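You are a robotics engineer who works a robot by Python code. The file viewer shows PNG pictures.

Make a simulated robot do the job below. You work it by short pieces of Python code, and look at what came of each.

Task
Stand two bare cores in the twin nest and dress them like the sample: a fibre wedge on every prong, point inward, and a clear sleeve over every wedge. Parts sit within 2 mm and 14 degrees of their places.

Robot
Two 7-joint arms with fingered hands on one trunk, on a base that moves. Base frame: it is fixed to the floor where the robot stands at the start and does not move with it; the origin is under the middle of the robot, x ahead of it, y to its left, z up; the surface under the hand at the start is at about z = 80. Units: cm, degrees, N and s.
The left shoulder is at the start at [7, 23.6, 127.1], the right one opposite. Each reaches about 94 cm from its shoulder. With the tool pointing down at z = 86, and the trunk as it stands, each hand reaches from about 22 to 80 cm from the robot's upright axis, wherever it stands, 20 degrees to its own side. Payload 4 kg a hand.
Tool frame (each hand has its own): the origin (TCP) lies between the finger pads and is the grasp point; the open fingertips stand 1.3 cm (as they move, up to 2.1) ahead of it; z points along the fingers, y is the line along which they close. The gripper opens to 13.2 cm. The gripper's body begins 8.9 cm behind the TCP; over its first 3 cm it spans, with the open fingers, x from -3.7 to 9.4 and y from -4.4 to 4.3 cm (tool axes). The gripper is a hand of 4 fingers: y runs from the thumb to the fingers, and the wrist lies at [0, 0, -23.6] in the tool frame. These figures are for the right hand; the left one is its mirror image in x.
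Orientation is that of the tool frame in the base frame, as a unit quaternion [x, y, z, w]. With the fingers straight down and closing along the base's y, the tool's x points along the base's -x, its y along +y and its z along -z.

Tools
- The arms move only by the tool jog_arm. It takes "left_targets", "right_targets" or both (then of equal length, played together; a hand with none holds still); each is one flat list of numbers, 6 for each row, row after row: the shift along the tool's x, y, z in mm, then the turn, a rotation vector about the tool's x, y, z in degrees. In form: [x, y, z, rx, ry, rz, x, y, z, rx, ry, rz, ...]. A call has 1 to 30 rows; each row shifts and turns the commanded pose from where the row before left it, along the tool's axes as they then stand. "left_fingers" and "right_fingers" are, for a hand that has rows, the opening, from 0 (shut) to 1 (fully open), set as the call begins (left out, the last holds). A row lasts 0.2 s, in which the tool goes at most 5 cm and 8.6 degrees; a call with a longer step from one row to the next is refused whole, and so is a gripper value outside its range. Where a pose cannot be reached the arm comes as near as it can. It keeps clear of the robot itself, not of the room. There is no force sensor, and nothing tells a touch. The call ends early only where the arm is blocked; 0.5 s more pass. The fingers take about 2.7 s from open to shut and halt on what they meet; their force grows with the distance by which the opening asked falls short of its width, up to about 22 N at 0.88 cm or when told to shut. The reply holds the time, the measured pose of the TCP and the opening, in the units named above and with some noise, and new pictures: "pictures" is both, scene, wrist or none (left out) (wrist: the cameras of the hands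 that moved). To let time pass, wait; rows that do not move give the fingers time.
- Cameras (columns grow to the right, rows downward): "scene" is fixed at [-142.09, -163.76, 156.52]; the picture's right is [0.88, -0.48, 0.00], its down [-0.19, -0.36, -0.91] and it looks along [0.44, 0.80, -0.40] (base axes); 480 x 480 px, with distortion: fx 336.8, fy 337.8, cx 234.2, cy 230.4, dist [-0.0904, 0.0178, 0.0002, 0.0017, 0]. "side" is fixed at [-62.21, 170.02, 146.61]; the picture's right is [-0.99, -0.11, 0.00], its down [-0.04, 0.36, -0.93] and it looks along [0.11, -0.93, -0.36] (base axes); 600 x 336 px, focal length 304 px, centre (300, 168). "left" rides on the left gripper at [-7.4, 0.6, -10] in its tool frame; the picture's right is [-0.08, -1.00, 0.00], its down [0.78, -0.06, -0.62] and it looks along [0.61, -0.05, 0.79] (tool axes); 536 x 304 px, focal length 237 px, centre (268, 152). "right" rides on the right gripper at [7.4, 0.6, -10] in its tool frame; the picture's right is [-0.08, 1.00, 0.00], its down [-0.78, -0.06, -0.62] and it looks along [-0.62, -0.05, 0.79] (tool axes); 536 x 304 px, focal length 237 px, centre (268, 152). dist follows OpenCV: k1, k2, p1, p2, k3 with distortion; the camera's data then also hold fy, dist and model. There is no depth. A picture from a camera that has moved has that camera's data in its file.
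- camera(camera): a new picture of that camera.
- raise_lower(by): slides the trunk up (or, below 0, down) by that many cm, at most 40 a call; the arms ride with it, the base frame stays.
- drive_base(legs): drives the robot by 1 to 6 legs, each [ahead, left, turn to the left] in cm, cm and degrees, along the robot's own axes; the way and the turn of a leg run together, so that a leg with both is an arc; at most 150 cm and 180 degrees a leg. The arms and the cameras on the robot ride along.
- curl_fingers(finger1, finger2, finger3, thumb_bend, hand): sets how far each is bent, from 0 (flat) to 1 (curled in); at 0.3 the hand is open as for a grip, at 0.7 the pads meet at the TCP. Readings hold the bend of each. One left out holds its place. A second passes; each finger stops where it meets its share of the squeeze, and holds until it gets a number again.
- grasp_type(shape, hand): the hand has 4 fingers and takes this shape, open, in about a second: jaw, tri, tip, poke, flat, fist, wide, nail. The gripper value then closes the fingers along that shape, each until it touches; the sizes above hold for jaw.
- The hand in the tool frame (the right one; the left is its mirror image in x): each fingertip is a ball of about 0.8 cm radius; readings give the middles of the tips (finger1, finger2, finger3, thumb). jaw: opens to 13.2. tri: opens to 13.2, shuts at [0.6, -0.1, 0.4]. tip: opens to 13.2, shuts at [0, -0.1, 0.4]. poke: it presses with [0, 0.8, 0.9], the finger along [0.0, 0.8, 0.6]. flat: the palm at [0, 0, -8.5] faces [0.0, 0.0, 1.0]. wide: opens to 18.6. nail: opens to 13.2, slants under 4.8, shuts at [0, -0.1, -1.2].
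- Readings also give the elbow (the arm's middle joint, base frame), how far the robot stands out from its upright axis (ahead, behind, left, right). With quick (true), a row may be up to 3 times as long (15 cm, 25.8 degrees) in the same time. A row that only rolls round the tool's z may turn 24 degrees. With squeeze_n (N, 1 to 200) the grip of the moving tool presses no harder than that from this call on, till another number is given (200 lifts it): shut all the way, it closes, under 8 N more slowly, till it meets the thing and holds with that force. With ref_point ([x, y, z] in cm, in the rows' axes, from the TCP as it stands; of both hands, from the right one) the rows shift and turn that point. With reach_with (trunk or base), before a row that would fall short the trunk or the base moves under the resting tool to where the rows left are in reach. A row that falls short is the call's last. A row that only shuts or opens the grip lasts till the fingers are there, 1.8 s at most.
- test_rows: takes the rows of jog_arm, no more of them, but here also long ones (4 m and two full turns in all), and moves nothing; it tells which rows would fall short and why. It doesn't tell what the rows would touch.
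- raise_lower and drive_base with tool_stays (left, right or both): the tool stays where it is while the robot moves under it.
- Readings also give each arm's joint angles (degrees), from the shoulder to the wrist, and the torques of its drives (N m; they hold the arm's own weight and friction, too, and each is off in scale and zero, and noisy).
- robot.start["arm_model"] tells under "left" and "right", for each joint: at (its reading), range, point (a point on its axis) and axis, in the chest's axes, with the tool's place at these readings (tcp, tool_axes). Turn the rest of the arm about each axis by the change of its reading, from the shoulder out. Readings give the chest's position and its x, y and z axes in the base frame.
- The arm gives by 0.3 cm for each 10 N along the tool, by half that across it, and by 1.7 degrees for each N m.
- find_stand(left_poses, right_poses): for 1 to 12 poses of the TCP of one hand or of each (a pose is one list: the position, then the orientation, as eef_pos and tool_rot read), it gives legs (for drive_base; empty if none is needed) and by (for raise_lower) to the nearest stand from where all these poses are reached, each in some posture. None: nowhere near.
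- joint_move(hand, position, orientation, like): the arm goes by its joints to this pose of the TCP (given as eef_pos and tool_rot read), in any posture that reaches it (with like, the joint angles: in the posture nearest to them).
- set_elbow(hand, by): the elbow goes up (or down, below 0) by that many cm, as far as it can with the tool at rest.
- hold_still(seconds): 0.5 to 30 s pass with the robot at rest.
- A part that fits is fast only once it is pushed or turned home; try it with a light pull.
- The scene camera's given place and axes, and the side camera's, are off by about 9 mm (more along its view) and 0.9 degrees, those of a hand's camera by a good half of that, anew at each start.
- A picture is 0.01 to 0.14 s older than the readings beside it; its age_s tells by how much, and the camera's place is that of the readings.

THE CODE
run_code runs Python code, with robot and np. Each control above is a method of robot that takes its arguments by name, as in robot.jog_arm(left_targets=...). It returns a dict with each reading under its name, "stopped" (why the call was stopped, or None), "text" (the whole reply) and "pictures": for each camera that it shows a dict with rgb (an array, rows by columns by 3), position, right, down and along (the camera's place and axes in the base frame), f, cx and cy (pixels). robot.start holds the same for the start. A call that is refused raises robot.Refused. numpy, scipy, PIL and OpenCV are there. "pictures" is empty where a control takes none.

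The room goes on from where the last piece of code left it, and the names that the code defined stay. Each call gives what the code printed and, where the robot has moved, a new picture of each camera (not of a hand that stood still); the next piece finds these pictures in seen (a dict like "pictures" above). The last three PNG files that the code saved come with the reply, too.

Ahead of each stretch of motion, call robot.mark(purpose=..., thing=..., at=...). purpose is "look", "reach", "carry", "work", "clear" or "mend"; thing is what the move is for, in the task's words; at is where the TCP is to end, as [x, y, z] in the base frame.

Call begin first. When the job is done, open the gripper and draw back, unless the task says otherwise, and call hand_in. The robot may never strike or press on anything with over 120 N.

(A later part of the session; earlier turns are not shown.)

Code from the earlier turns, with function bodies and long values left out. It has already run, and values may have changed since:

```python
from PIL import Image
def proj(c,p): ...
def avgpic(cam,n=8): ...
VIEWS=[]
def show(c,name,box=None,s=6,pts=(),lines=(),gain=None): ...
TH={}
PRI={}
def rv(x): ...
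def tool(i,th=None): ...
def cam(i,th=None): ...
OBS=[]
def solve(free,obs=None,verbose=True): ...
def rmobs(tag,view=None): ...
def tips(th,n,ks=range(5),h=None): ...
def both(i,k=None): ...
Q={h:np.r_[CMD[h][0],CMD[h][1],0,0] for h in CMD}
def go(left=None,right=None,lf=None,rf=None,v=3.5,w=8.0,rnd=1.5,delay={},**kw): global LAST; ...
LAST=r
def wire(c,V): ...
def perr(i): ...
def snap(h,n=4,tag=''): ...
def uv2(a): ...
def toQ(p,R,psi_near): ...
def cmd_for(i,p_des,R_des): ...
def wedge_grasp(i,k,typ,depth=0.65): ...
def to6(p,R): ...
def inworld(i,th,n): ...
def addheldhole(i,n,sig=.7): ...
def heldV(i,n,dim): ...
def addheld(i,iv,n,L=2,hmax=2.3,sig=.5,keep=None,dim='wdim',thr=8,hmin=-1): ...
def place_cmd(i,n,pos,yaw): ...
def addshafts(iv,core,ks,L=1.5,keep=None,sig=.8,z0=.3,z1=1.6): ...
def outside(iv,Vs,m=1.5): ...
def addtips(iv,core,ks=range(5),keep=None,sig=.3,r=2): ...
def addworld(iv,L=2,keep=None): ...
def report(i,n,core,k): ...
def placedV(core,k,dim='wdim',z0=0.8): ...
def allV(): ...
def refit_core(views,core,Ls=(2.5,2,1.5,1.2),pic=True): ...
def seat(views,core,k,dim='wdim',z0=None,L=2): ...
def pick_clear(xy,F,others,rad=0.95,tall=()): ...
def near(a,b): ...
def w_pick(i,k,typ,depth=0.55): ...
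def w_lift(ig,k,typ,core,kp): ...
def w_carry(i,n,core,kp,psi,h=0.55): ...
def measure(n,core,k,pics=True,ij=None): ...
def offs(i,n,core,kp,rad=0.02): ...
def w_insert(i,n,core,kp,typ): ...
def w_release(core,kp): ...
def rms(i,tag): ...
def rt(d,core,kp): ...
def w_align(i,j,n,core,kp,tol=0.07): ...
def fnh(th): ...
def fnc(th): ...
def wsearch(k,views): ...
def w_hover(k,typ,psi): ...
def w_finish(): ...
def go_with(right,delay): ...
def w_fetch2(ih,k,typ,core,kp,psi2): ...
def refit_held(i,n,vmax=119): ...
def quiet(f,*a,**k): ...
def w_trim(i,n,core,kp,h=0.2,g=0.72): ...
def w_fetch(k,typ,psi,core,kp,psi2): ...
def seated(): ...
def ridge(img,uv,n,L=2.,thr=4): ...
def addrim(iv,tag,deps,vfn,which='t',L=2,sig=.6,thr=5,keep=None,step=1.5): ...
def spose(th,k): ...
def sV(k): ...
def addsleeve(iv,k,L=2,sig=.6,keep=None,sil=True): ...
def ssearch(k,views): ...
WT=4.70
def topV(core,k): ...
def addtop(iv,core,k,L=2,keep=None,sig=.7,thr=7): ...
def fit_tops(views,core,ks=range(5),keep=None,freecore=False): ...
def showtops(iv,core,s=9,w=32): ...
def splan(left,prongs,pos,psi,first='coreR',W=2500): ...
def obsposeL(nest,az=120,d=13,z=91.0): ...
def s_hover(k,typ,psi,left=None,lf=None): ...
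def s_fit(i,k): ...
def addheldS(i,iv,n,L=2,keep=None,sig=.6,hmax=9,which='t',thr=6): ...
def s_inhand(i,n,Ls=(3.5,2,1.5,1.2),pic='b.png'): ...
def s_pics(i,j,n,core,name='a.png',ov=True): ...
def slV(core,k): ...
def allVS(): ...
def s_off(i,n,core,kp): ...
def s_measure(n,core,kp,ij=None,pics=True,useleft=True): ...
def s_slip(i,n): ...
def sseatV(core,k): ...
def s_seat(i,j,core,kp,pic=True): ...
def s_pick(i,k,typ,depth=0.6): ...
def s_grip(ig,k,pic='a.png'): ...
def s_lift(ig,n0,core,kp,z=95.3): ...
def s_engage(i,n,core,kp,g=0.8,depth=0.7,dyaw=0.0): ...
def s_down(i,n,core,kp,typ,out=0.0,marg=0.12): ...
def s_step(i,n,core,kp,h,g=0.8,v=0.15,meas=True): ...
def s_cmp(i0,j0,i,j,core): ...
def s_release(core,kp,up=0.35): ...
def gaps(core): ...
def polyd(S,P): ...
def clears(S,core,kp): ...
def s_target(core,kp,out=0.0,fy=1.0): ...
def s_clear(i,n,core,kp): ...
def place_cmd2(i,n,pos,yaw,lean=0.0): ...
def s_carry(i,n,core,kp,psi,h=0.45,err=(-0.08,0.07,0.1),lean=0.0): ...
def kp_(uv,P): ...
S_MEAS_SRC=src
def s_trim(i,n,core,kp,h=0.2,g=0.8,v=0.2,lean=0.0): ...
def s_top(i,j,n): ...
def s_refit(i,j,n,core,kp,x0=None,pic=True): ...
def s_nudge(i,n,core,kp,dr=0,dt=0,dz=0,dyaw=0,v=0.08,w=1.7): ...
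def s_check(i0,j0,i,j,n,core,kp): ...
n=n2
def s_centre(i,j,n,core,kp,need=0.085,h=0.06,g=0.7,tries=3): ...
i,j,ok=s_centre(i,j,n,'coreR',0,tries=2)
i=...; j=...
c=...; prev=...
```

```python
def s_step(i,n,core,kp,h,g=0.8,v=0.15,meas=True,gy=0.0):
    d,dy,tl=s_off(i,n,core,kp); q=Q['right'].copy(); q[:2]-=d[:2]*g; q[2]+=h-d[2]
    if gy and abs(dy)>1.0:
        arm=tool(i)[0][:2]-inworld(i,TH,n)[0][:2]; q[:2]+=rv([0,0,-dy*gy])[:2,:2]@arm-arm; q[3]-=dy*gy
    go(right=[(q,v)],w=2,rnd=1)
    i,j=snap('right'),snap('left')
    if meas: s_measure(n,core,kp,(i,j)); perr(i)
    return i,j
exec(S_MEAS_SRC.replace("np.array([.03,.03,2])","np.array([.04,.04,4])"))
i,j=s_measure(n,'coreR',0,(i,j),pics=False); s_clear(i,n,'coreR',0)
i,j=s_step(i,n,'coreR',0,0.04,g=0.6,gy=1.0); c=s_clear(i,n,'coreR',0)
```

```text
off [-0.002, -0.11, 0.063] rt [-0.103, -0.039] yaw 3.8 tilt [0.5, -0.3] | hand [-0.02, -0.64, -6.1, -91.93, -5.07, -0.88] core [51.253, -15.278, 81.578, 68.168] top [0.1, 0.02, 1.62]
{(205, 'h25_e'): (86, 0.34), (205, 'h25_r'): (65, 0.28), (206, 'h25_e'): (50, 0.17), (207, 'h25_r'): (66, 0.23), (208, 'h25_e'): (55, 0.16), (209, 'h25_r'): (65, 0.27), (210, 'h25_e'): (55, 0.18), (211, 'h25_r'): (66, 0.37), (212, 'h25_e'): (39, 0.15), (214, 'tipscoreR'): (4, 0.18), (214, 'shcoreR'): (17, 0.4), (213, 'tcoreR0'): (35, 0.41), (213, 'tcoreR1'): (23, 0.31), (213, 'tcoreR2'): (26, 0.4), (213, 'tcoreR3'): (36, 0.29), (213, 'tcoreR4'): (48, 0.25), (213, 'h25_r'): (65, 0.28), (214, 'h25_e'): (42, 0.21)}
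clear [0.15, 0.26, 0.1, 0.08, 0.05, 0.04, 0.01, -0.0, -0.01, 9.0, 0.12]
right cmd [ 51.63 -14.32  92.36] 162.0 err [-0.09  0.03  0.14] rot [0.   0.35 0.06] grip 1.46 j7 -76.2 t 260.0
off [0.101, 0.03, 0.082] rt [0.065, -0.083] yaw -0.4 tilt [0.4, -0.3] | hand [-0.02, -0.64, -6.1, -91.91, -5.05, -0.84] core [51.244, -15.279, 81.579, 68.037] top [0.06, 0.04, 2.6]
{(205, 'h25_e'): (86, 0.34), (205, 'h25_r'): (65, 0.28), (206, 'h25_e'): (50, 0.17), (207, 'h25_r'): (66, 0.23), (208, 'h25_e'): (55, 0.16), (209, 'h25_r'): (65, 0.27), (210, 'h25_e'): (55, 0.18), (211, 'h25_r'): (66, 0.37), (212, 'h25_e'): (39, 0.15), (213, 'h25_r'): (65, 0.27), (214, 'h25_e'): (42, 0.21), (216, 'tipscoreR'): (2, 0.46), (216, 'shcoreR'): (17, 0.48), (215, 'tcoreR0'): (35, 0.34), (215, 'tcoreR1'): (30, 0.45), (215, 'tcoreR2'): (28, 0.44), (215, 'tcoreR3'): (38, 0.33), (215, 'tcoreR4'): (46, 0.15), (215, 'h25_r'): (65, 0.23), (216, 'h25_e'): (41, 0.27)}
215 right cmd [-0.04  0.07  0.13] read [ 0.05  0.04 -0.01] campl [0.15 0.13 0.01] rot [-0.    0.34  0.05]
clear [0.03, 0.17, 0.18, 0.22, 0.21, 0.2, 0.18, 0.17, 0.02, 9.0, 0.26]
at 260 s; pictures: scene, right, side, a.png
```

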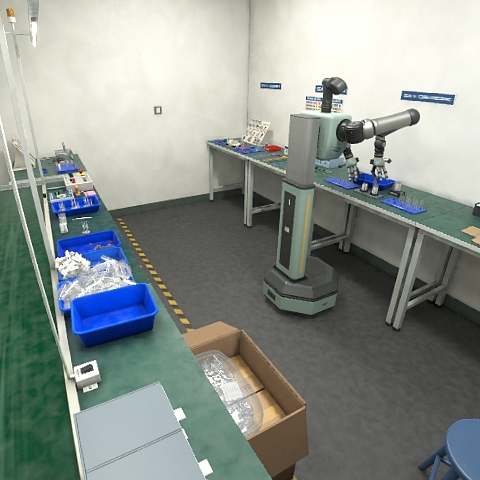

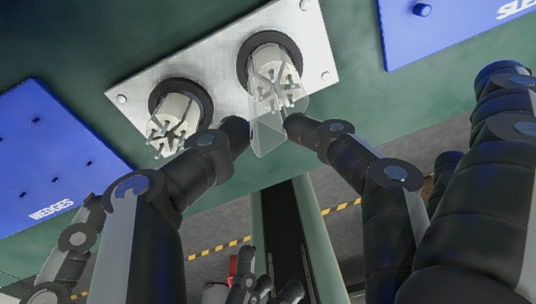

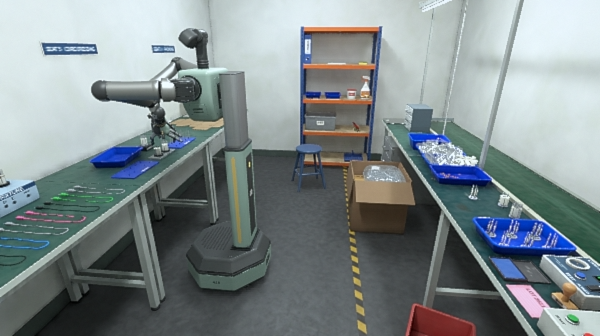

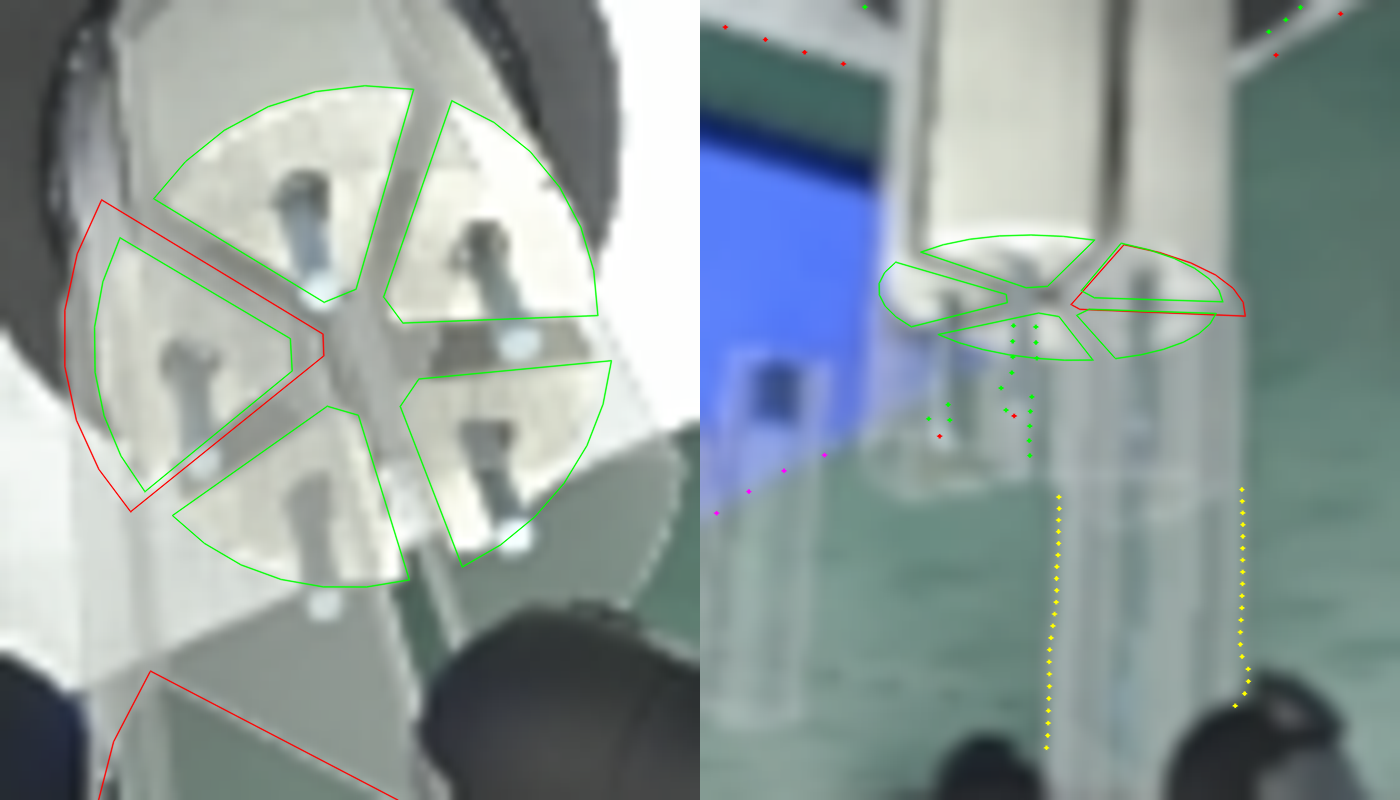

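```python
POOL=[]
def s_pool(views,n,core,kp,reps=(2,1.5,1.3,1.3)):
    tn=['t%s%d'%(core,k) for k in range(5)]
    PRI[core]=(TH[core].copy(),np.array([.03,.03,.01,1.0]))
    for t in tn: PRI[t]=(TH[t].copy(),np.array([.06,.06,6]))
    rv_=[v for v in views if VIEWS[v]['hand']=='right']
    for L in reps:
        for v in rv_:
            for k in range(5): addtop(v,core,k,L,thr=5)
        s=solve(['v%d'%v for v in rv_]+tn,obs=[o for o in OBS if o['view'] in rv_ and not o['tag'].startswith('h')],verbose=False)
    print('top',np.round(TH[tn[kp]],3).tolist(),np.round(s[tn[kp]],3).tolist(),[np.round(rms(v,tn[kp]),2).tolist() for v in rv_])
    return rv_
rv_=s_pool(list(range(205,217)),n,'coreR',0)
for v in rv_:
    d,dy,tl=s_off(v,n,'coreR',0); print(v,np.round(d,3),round(dy,1),np.round(tool(v)[0]-VIEWS[v]['q'][:3],2),end=' '); s_clear(v,n,'coreR',0)
m2=proj(cam(i),tips(TH,'coreR',h=WT).mean(0))[0].astype(int); V=heldV(i,n,'sdim')(TH)
Image.fromarray(np.hstack([show(cam(i),None,(m2[0]-34,m2[1]-22,m2[0]+8,m2[1]+26),16,gain=(110,240),lines=L,pts=P) for L,P in (([],[]),([wire(cam(i),V)[:1],wire(cam(i),topV('coreR',0)(TH))[1:2]],[o['e'] for o in OBS if o['view']==i and o['tag']=='tcoreR0']))])).save('b.png')
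```

```text
top [0.089, 0.024, 4.733] [0.008, 0.009, 0.807] [[33.0, 0.55], [34.0, 0.49], [34.0, 0.52], [27.0, 0.74], [30.0, 0.42], [33.0, 0.52]]
205 [0.17 0.01 0.11] -4.0 [-0.07 -0.    0.04] clear [0.01, 0.18, 0.24, 0.22, 0.21, 0.19, 0.18, 0.17, -0.1, 9.0, 0.36]
207 [0.06 0.03 0.07] 1.2 [-0.05  0.01  0.02] clear [0.06, 0.17, 0.14, 0.21, 0.19, 0.18, 0.17, 0.16, 0.08, 9.0, 0.19]
209 [0.01 0.08 0.1 ] 1.2 [-0.06  0.09  0.07] clear [0.08, 0.09, 0.07, 0.23, 0.23, 0.23, 0.22, 0.22, 0.11, 9.0, 0.16]
211 [-0.02  0.05  0.04] 1.2 [-0.11  0.12  0.05] clear [0.13, 0.1, 0.07, 0.18, 0.18, 0.18, 0.18, 0.18, 0.15, 9.0, 0.12]
213 [ 0.   -0.1   0.06] 1.2 [-0.12  0.03  0.08] clear [0.15, 0.23, 0.09, 0.07, 0.06, 0.05, 0.04, 0.03, 0.03, 9.0, 0.1]
215 [0.07 0.01 0.08] -2.3 [-0.05  0.08  0.12] clear [0.09, 0.15, 0.18, 0.18, 0.17, 0.17, 0.17, 0.17, 0.02, 9.0, 0.25]
at 260 s; pictures: b.png
```

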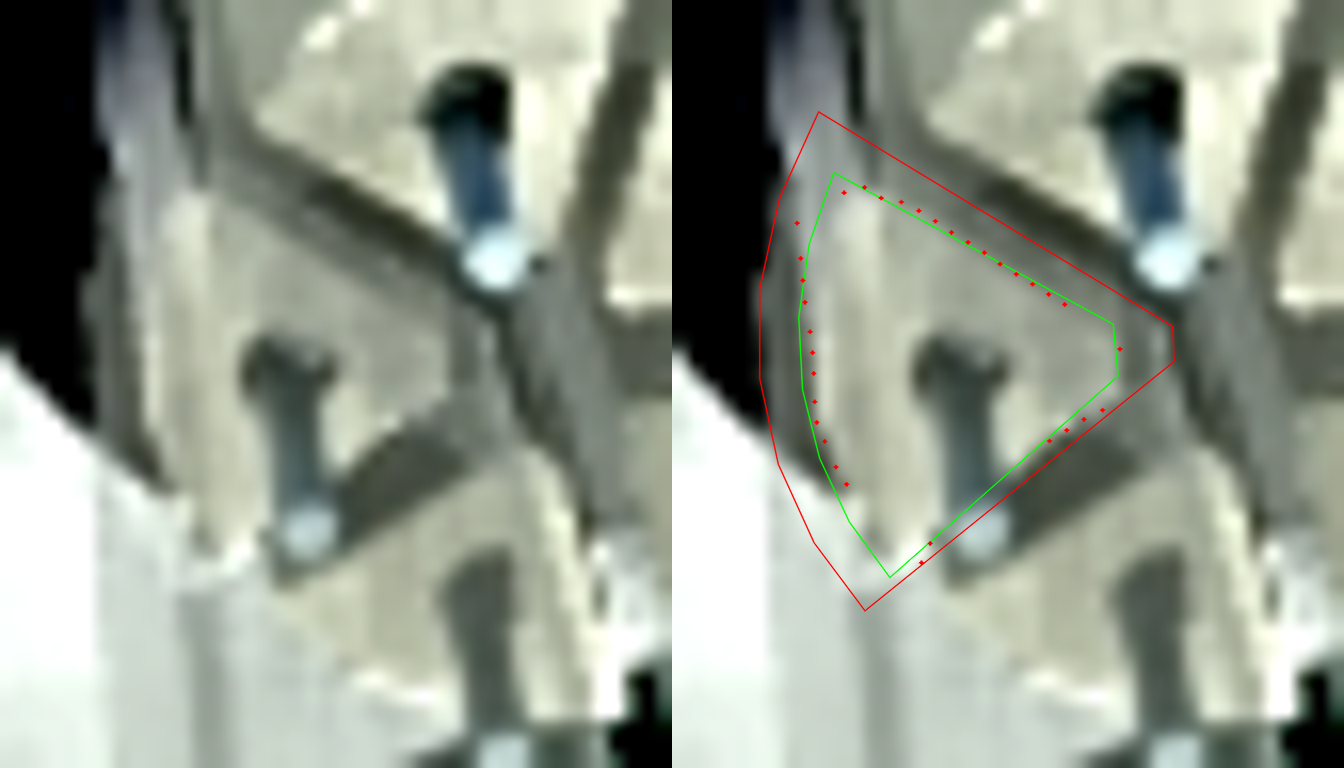

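```python
i0,j0=i,j
q=Q['right'].copy(); q[0]-=0.05; q[1]-=0.005; q[2]-=0.06; q2=q.copy(); q2[2]=Q['right'][2]-0.55
go(right=[(q,0.05),(q2,0.14)],rnd=1)
i,j=snap('right'),snap('left'); sl=s_slip(i,n); s_cmp(i0,j0,i,j,'coreR')
n2=s_refit(i,j,n,'coreR',0,pic=False)
```

```text
right cmd [ 51.58 -14.33  91.81] 162.0 err [-0.18  0.14 -0.01] rot [0.   0.35 0.06] grip 1.49 j7 -76.2 t 261.8
rim moved px [-1.69 -0.28] yaw 0.1 (59, 0.49489708302323177)
h26_ [ -0.09  -0.52  -5.75 -96.03  -4.01  -2.1 ] was [ -0.02  -0.64  -6.1  -91.91  -5.05  -0.84] +- [0.05 0.01 0.02 0.38 0.12 0.4 ] [(217, 'h26_r', [72.0, 0.25]), (217, 'h26_e', [83.0, 0.34]), (218, 'h26_e', [47.0, 0.34])]
(array([-0.03, -0.09, -0.19]), np.float64(-6.533588690609292), array([-0.16,  1.25]))
at 262 s; pictures: scene, right, side, c.png
```

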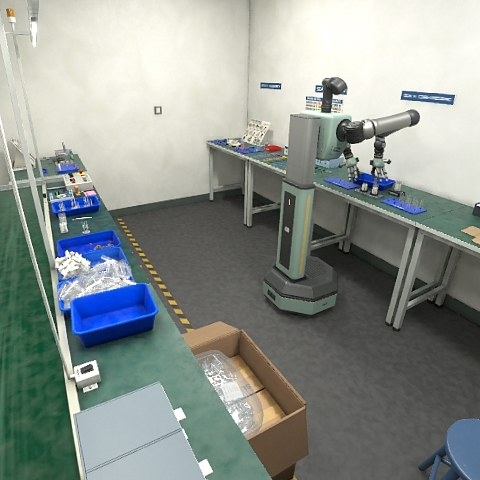

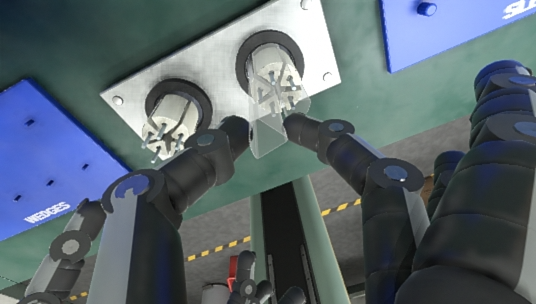

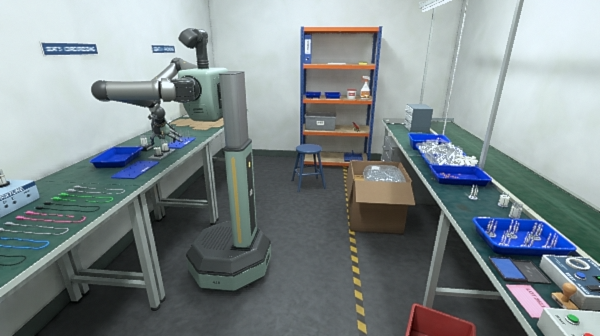

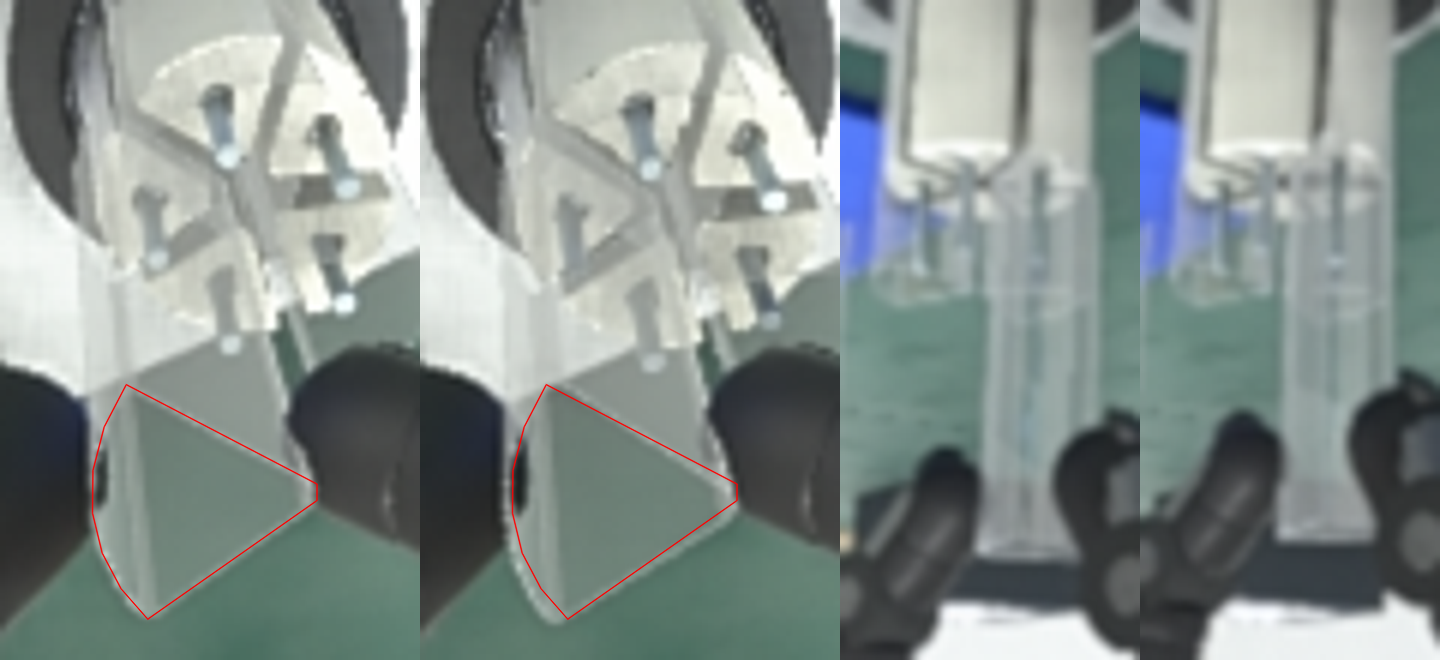

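```python
saved={k:TH[k].copy() for k in TH}
Lv=[v for v in range(140,166) if VIEWS[v]['hand']=='left' and VIEWS[v]['q'][5]>20]; print(Lv)
v=164; c=cam(v); T=tips(TH,'coreR',h=WT); m=proj(c,T.mean(0))[0]
g=VIEWS[v]['rgb'].astype(float)
def tops_at(c,core,wt):
    return [wire(c,topV(core,k)(TH)+[0,0,wt-WT])[1] for k in range(5)]
mL=proj(c,tips(TH,'coreL',h=WT).mean(0))[0].astype(int); m=m.astype(int)
a=np.hstack([show(c,None,(m[0]-22,m[1]-16,m[0]+22,m[1]+26),15,lines=L,pts=P) for L,P in (([],[]),([tops_at(c,'coreR',4.7),tops_at(c,'coreR',4.55)],[proj(c,tips(TH,'coreR'))]))])
Image.fromarray(a).save('a.png')
a=np.hstack([show(c,None,(mL[0]-33,mL[1]-24,mL[0]+33,mL[1]+36),10,lines=L,pts=P) for L,P in (([],[]),([tops_at(c,'coreL',4.7),tops_at(c,'coreL',4.55)],[proj(c,tips(TH,'coreL'))]))])
Image.fromarray(a).save('b.png')
print(c['position'],TH['coredim'])
```

```text
[160, 164]
[38.34  5.32 96.02] [1.16 6.33 2.02 0.06]
at 262 s; pictures: a.png, b.png
```

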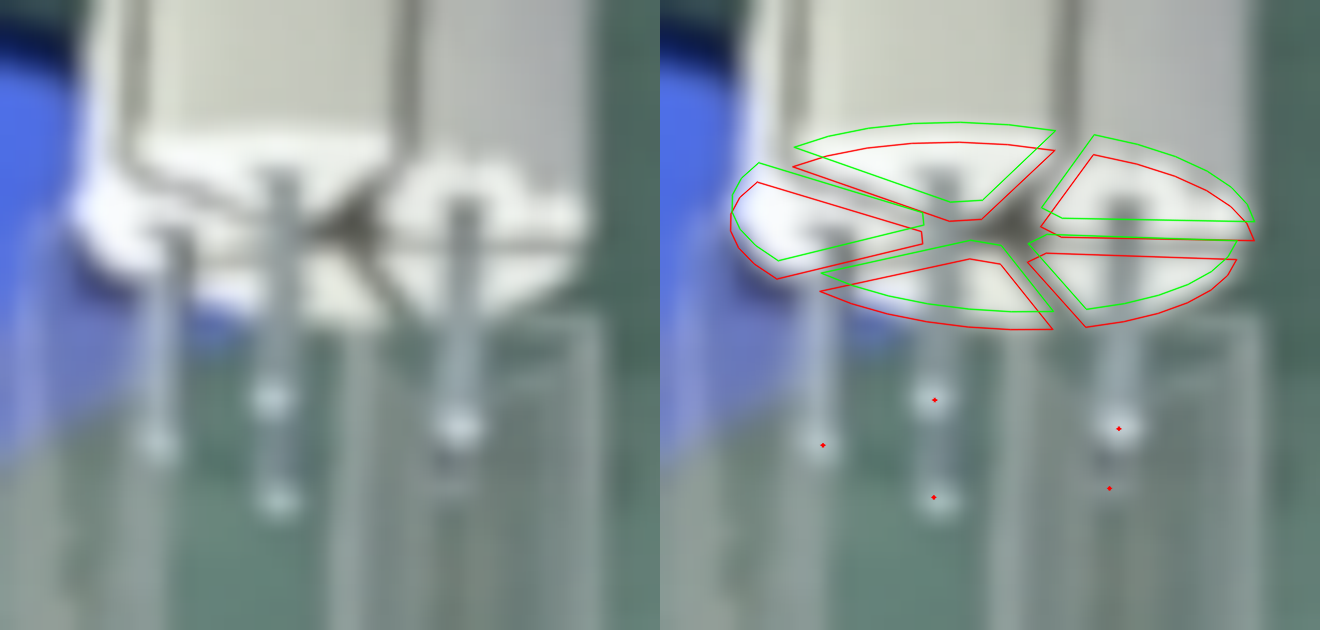

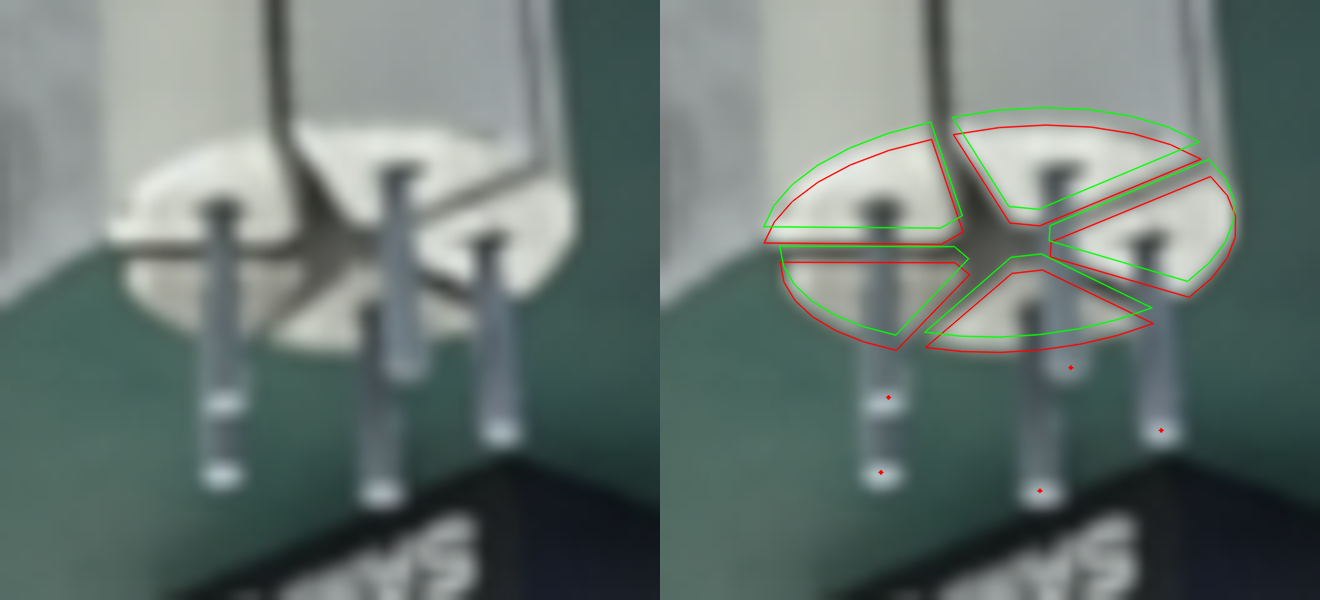

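```python
perr(215); perr(i)
VIEWS[i]['rgb']=avgpic('right',16)[0]['rgb']; VIEWS[j]['rgb']=avgpic('left',16)[0]['rgb']
quiet(s_measure,n2,'coreR',0,(i,j)); d,dy,tl=s_off(i,n2,'coreR',0); print(rt(d,'coreR',0),d[2],dy,tl); s_clear(i,n2,'coreR',0)
m2=proj(cam(i),tips(TH,'coreR',h=WT).mean(0))[0].astype(int); V=heldV(i,n2,'sdim')(TH)
Image.fromarray(np.hstack([show(cam(i),None,(m2[0]-34,m2[1]-24,m2[0]+8,m2[1]+24),16,gain=(110,240),lines=L) for L in ([],[wire(cam(i),V)[:1],wire(cam(i),topV('coreR',0)(TH))[1:2]])])).save('b.png')
m=proj(cam(j),tips(TH,'coreR',h=WT).mean(0))[0].astype(int)
Image.fromarray(np.hstack([show(cam(v),None,(m[0]-8,m[1]-42,m[0]+24,m[1]+14),15,gain=(90,245),lines=L) for v,L in ((j0,[]),(j,[]),(j,[wire(cam(j),V)[:1],wire(cam(j),topV('coreR',0)(TH))[1:2]]))])).save('c.png')
```

```text
215 right cmd [-0.05  0.08  0.12] read [ 0.04  0.04 -0.02] campl [0.14 0.13 0.01] rot [-0.01  0.32  0.05]
217 right cmd [-0.13  0.07  0.05] read [ 0.06 -0.06  0.06] campl [ 0.06 -0.   -0.1 ] rot [0.05 0.33 0.03]
off [0.026, -0.064, -0.15] rt [-0.05, -0.048] yaw -5.1 tilt [-0.2, 1.4] | hand [-0.1, -0.52, -5.73, -96.02, -3.97, -2.19] core [51.223, -15.287, 81.577, 68.289] top [0.06, 0.03, 3.2]
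[-0.05 -0.05] -0.15035519112845463 -5.08689342543596 [-0.2   1.37]
clear [0.17, 0.16, 0.08, 0.08, 0.08, 0.09, 0.11, 0.13, 0.03, 9.0, 0.21]
at 262 s; pictures: a.png, b.png, c.png
```

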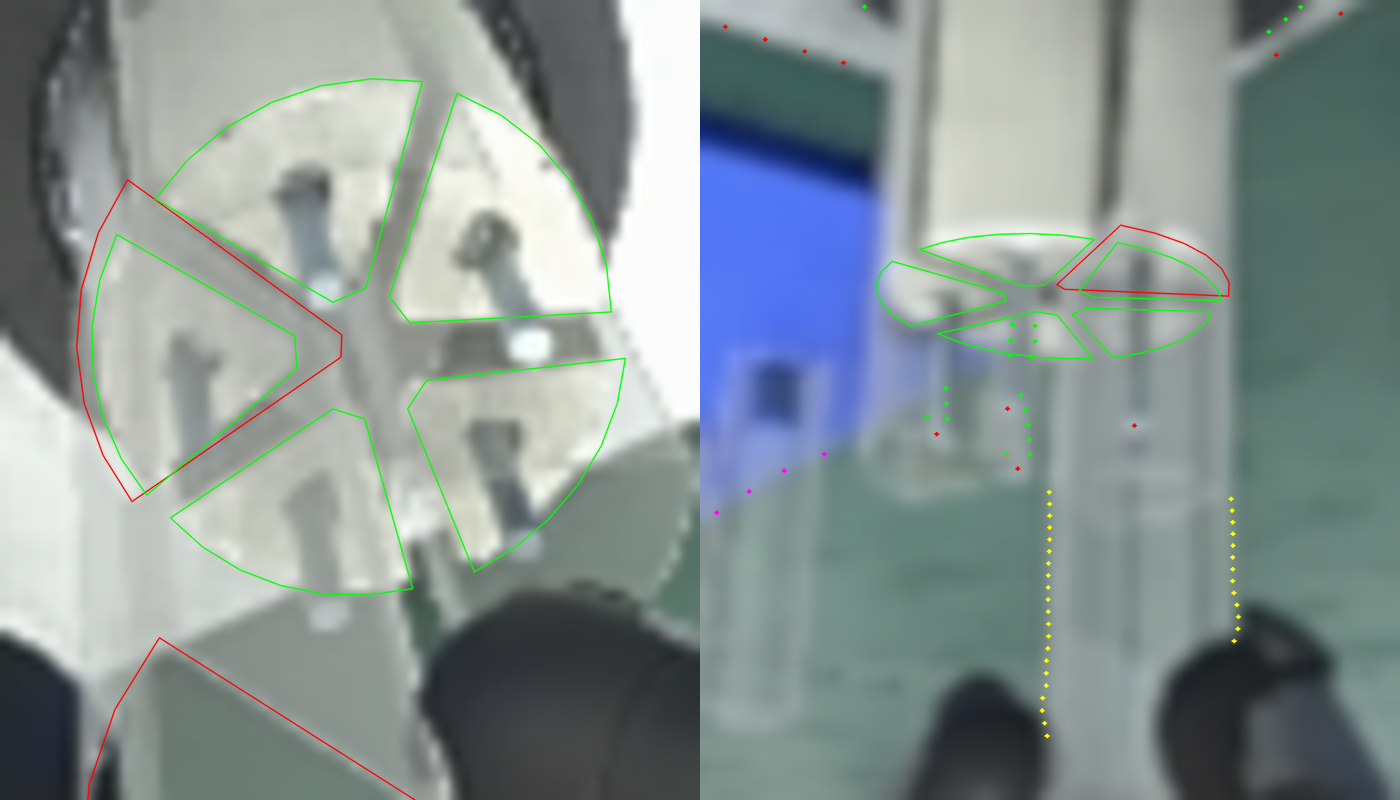

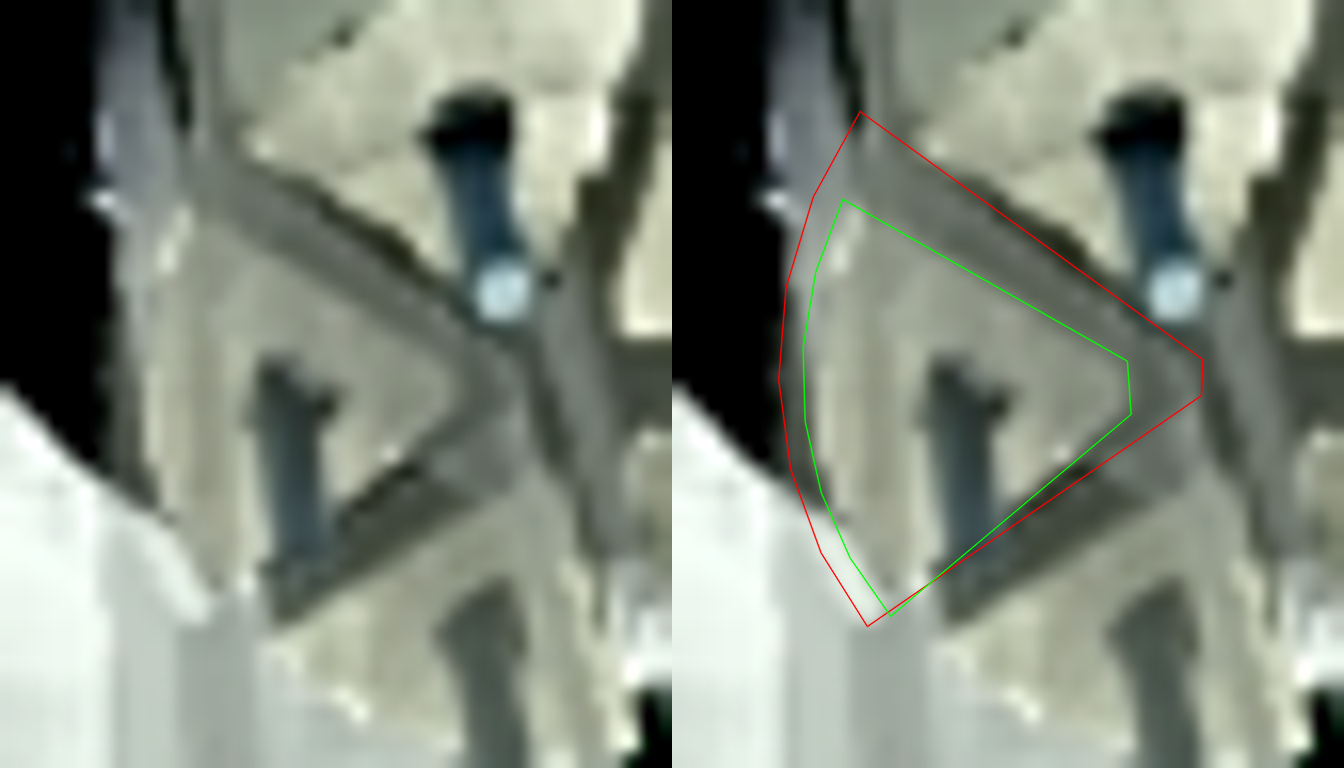

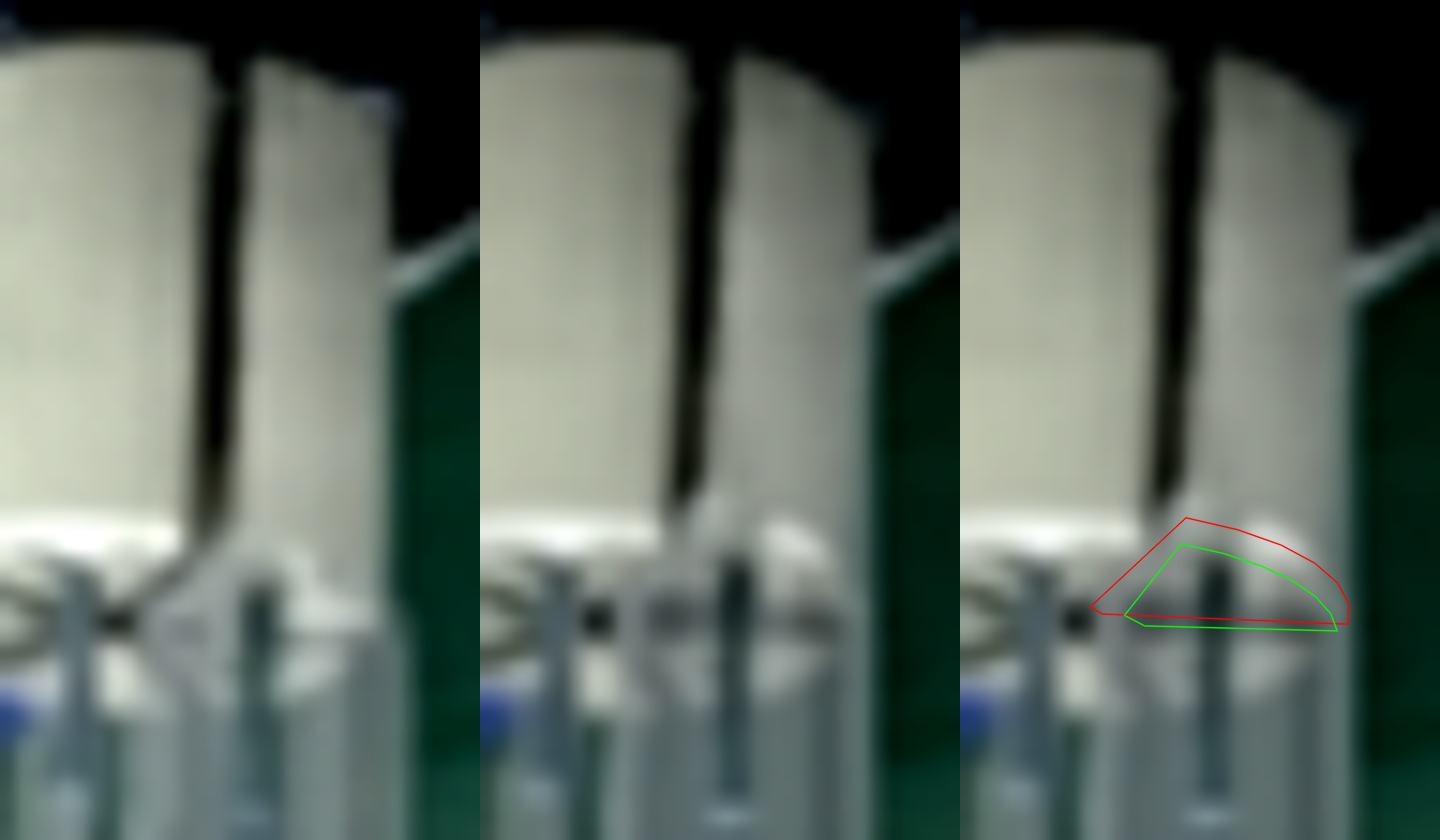

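```python
def s_refit2(i,j,n,core,kp,bias=-0.15):
    n1=s_refit(i,j,n,core,kp,pic=False); z=TH[n1][2]+bias; rmobs(n1+'e',j)
    PRI[n1]=(np.r_[TH[n1][:2],z,TH[n1][3:]],np.array([.15,.2,.012,8,2,2]))
    def kp_(uv,P):
        p,R=inworld(i,TH,n1); h=(P-p)@R[:,2]; return ((h<4.7)|(h>6.5))&outside(i,allV(),0.5)(uv,P)
    for L in (2,1.5):
        addheldS(i,i,n1,L,keep=kp_,thr=5)
        addheldS(i,j,n1,L,keep=both(j,outside(j,allVS(),1.5)),hmax=5,which='',sig=1.0,thr=4)
        solve([n1],obs=[o for o in OBS if o['tag'].startswith(n1)],verbose=False)
    print(n1,np.round(TH[n1],2)); return n1
def s_zoom(i,j,n,core,kp,name='b.png'):
    V=heldV(i,n,'sdim')(TH); W=topV(core,kp)(TH); m=proj(cam(i),tips(TH,core,[kp],h=WT))[0].astype(int); mj=proj(cam(j),tips(TH,core,[kp],h=WT))[0].astype(int)
    a=np.hstack([show(cam(i),None,(m[0]-22,m[1]-22,m[0]+22,m[1]+28),14,gain=(100,245),lines=L) for L in ([],[wire(cam(i),V)[:1],wire(cam(i),W)[1:2]])])
    b=np.hstack([show(cam(j),None,(mj[0]-22,mj[1]-12,mj[0]+22,mj[1]+18),14,gain=(80,245),lines=L) for L in ([],[wire(cam(j),V)[:1],wire(cam(j),W)[1:2]])])
    Image.fromarray(np.vstack([a,b])).save(name)
n=n2; robot.mark(purpose='mend',thing='clear sleeve',at=[float(x) for x in Q['right'][:3]+[0,0,.85]])
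i,j=s_nudge(i,n,'coreR',0,dz=0.85,v=0.3)
n=s_refit2(i,j,n,'coreR',0); i,j=s_measure(n,'coreR',0,(i,j)); s_clear(i,n,'coreR',0); s_zoom(i,j,n,'coreR',0)
```

```text
right cmd [ 51.58 -14.33  92.66] 162.0 err [-0.1   0.07  0.06] rot [-0.02  0.23  0.07] grip 1.49 j7 -76.1 t 263.4
h27_ [ -0.08  -0.66  -5.82 -96.27  -5.4   -1.97] was [ -0.1   -0.52  -5.73 -96.02  -3.97  -2.19] +- [0.04 0.01 0.02 0.38 0.11 0.33] [(219, 'h27_r', [72.0, 0.2]), (219, 'h27_e', [90.0, 0.41]), (220, 'h27_e', [64.0, 0.35])]
(array([0.05, 0.02, 0.6 ]), np.float64(-5.362974391211708), array([1.06, 0.66]))
h27_ [  0.04  -0.7   -5.96 -96.44  -5.59  -2.22]
off [-0.093, 0.01, 0.494] rt [-0.025, 0.09] yaw -4.5 tilt [1.3, 0.9] | hand [0.05, -0.7, -5.96, -96.44, -5.6, -2.23] core [51.235, -15.27, 81.577, 68.156] top [0.14, 0.01, 1.86]
{(219, 'h27_e'): (92, 0.41), (220, 'tipscoreR'): (4, 0.2), (220, 'shcoreR'): (18, 0.34), (219, 'tcoreR0'): (33, 0.44), (219, 'tcoreR1'): (26, 0.29), (219, 'tcoreR2'): (29, 0.43), (219, 'tcoreR3'): (39, 0.3), (219, 'tcoreR4'): (47, 0.29), (219, 'h27_r'): (69, 0.25), (220, 'h27_e'): (46, 0.5)}
clear [0.23, 0.05, 0.03, 0.05, 0.08, 0.11, 0.14, 0.17, 0.16, 9.0, 0.15]
at 264 s; pictures: scene, right, side, a.png, b.png
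```

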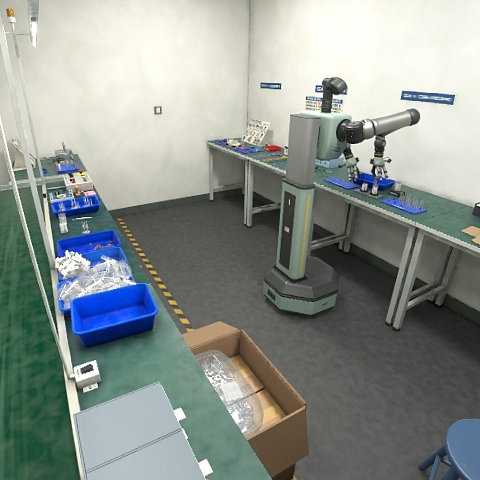

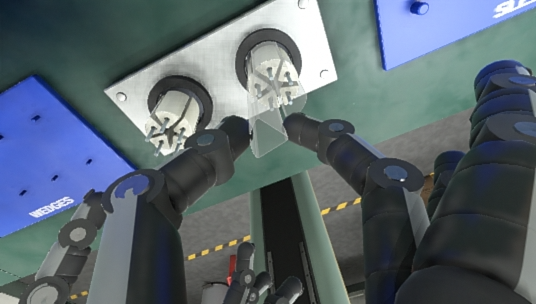

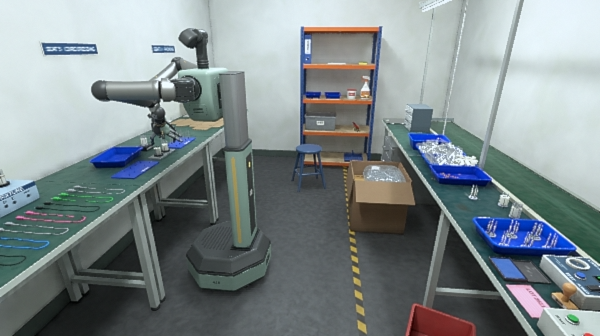

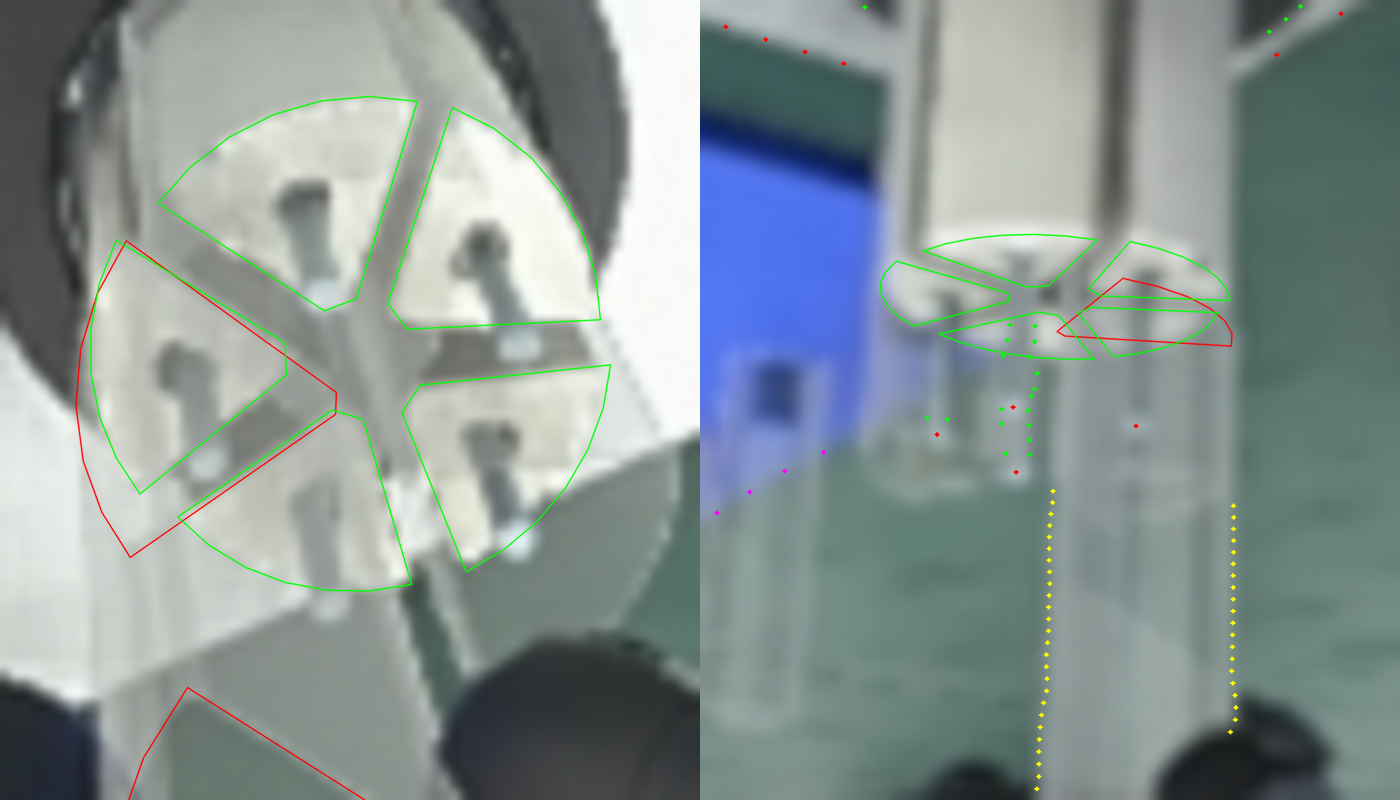

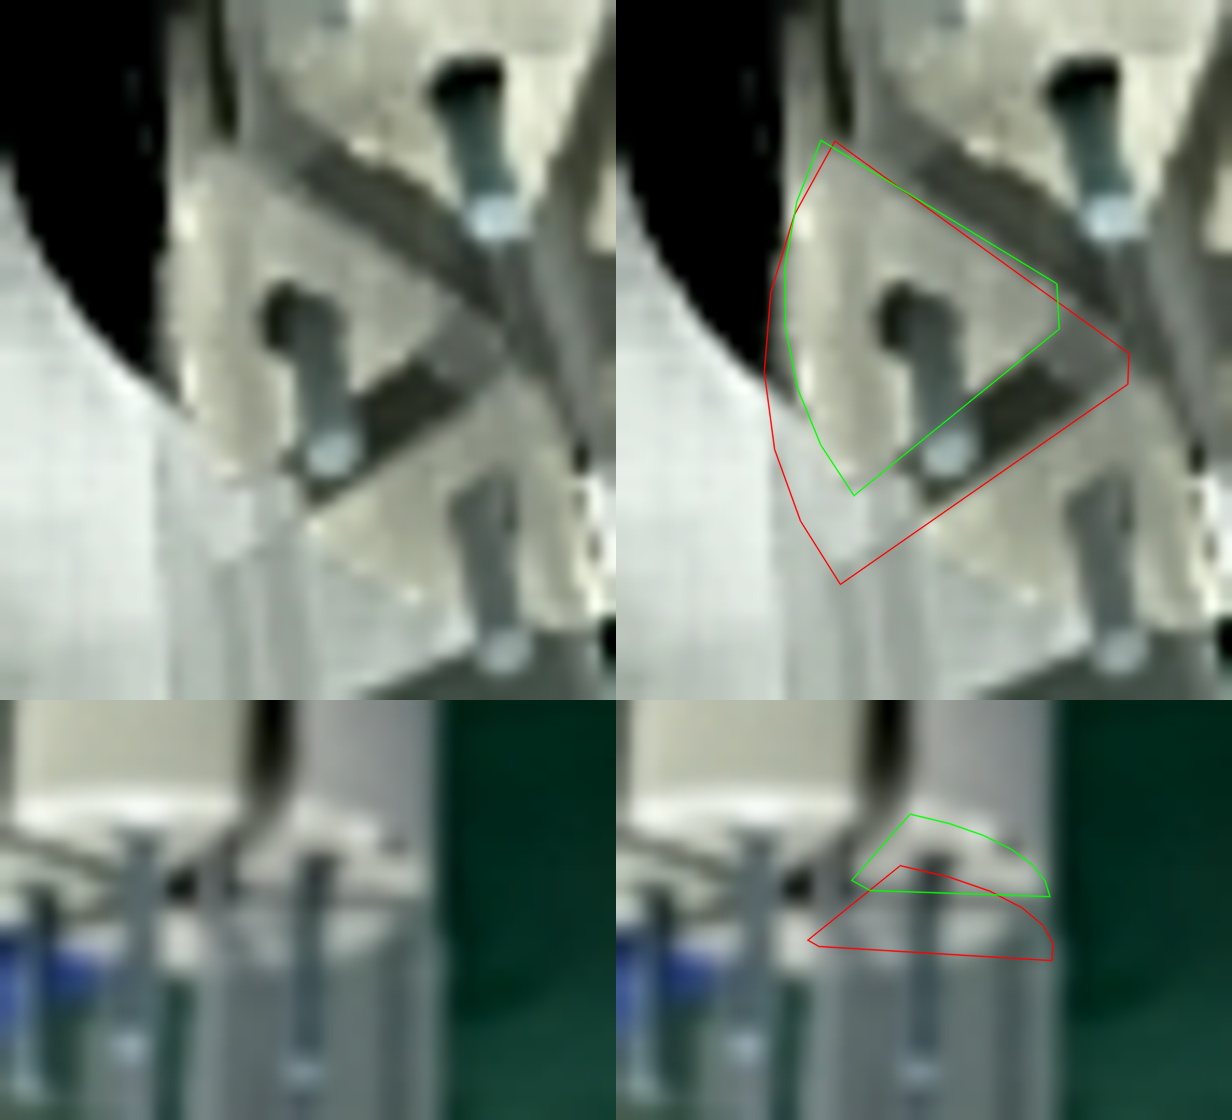

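```python
robot.mark(purpose='carry',thing='clear sleeve',at=[float(x) for x in Q['right'][:3]-[0,0,3]])
TH[n][0]-=0.02; PRI[n]=(TH[n].copy(),np.array([.012,.015,.012,.4,.2,.3]))
i,j=s_trim(i,n,'coreR',0,0.28,g=0.85,lean=0); s_zoom(i,j,n,'coreR',0)
```

```text
trim [-0.03  0.11 -0.21  4.48 -0.97  1.27] ([0.089, 0.006, 1.877], [0.14, 0.14, 0.14, 0.14, 0.14, 0.14, 0.14, 0.14, 0.14, 9.0, 0.19])
right cmd [ 51.55 -14.21  92.45] 166.4 err [-0.18  0.12  0.02] rot [0.02 0.18 0.1 ] grip 1.49 j7 -78.6 t 264.4
off [0.02, 0.153, 0.307] rt [0.15, 0.039] yaw -0.1 tilt [0.2, -0.2] | hand [0.02, -0.69, -5.94, -96.35, -5.62, -2.23] core [51.218, -15.277, 81.576, 68.167] top [0.15, 0.01, 2.12]
{(219, 'h27_e'): (92, 0.45), (219, 'h27_r'): (69, 0.19), (220, 'h27_e'): (46, 0.37), (222, 'tipscoreR'): (5, 0.47), (222, 'shcoreR'): (21, 0.42), (221, 'tcoreR0'): (36, 0.26), (221, 'tcoreR1'): (23, 0.31), (221, 'tcoreR2'): (26, 0.26), (221, 'tcoreR3'): (35, 0.32), (221, 'tcoreR4'): (48, 0.37), (221, 'h27_r'): (69, 0.18), (222, 'h27_e'): (58, 0.41)}
221 right cmd [-0.1   0.18  0.11] read [0.08 0.06 0.08] campl [0.15 0.18 0.01] rot [0.11 0.14 0.09]
clear [0.08, 0.02, 0.03, 0.27, 0.28, 0.29, 0.29, 0.29, 0.07, 9.0, 0.24]
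at 264 s; pictures: scene, right, side, a.png, b.png
```

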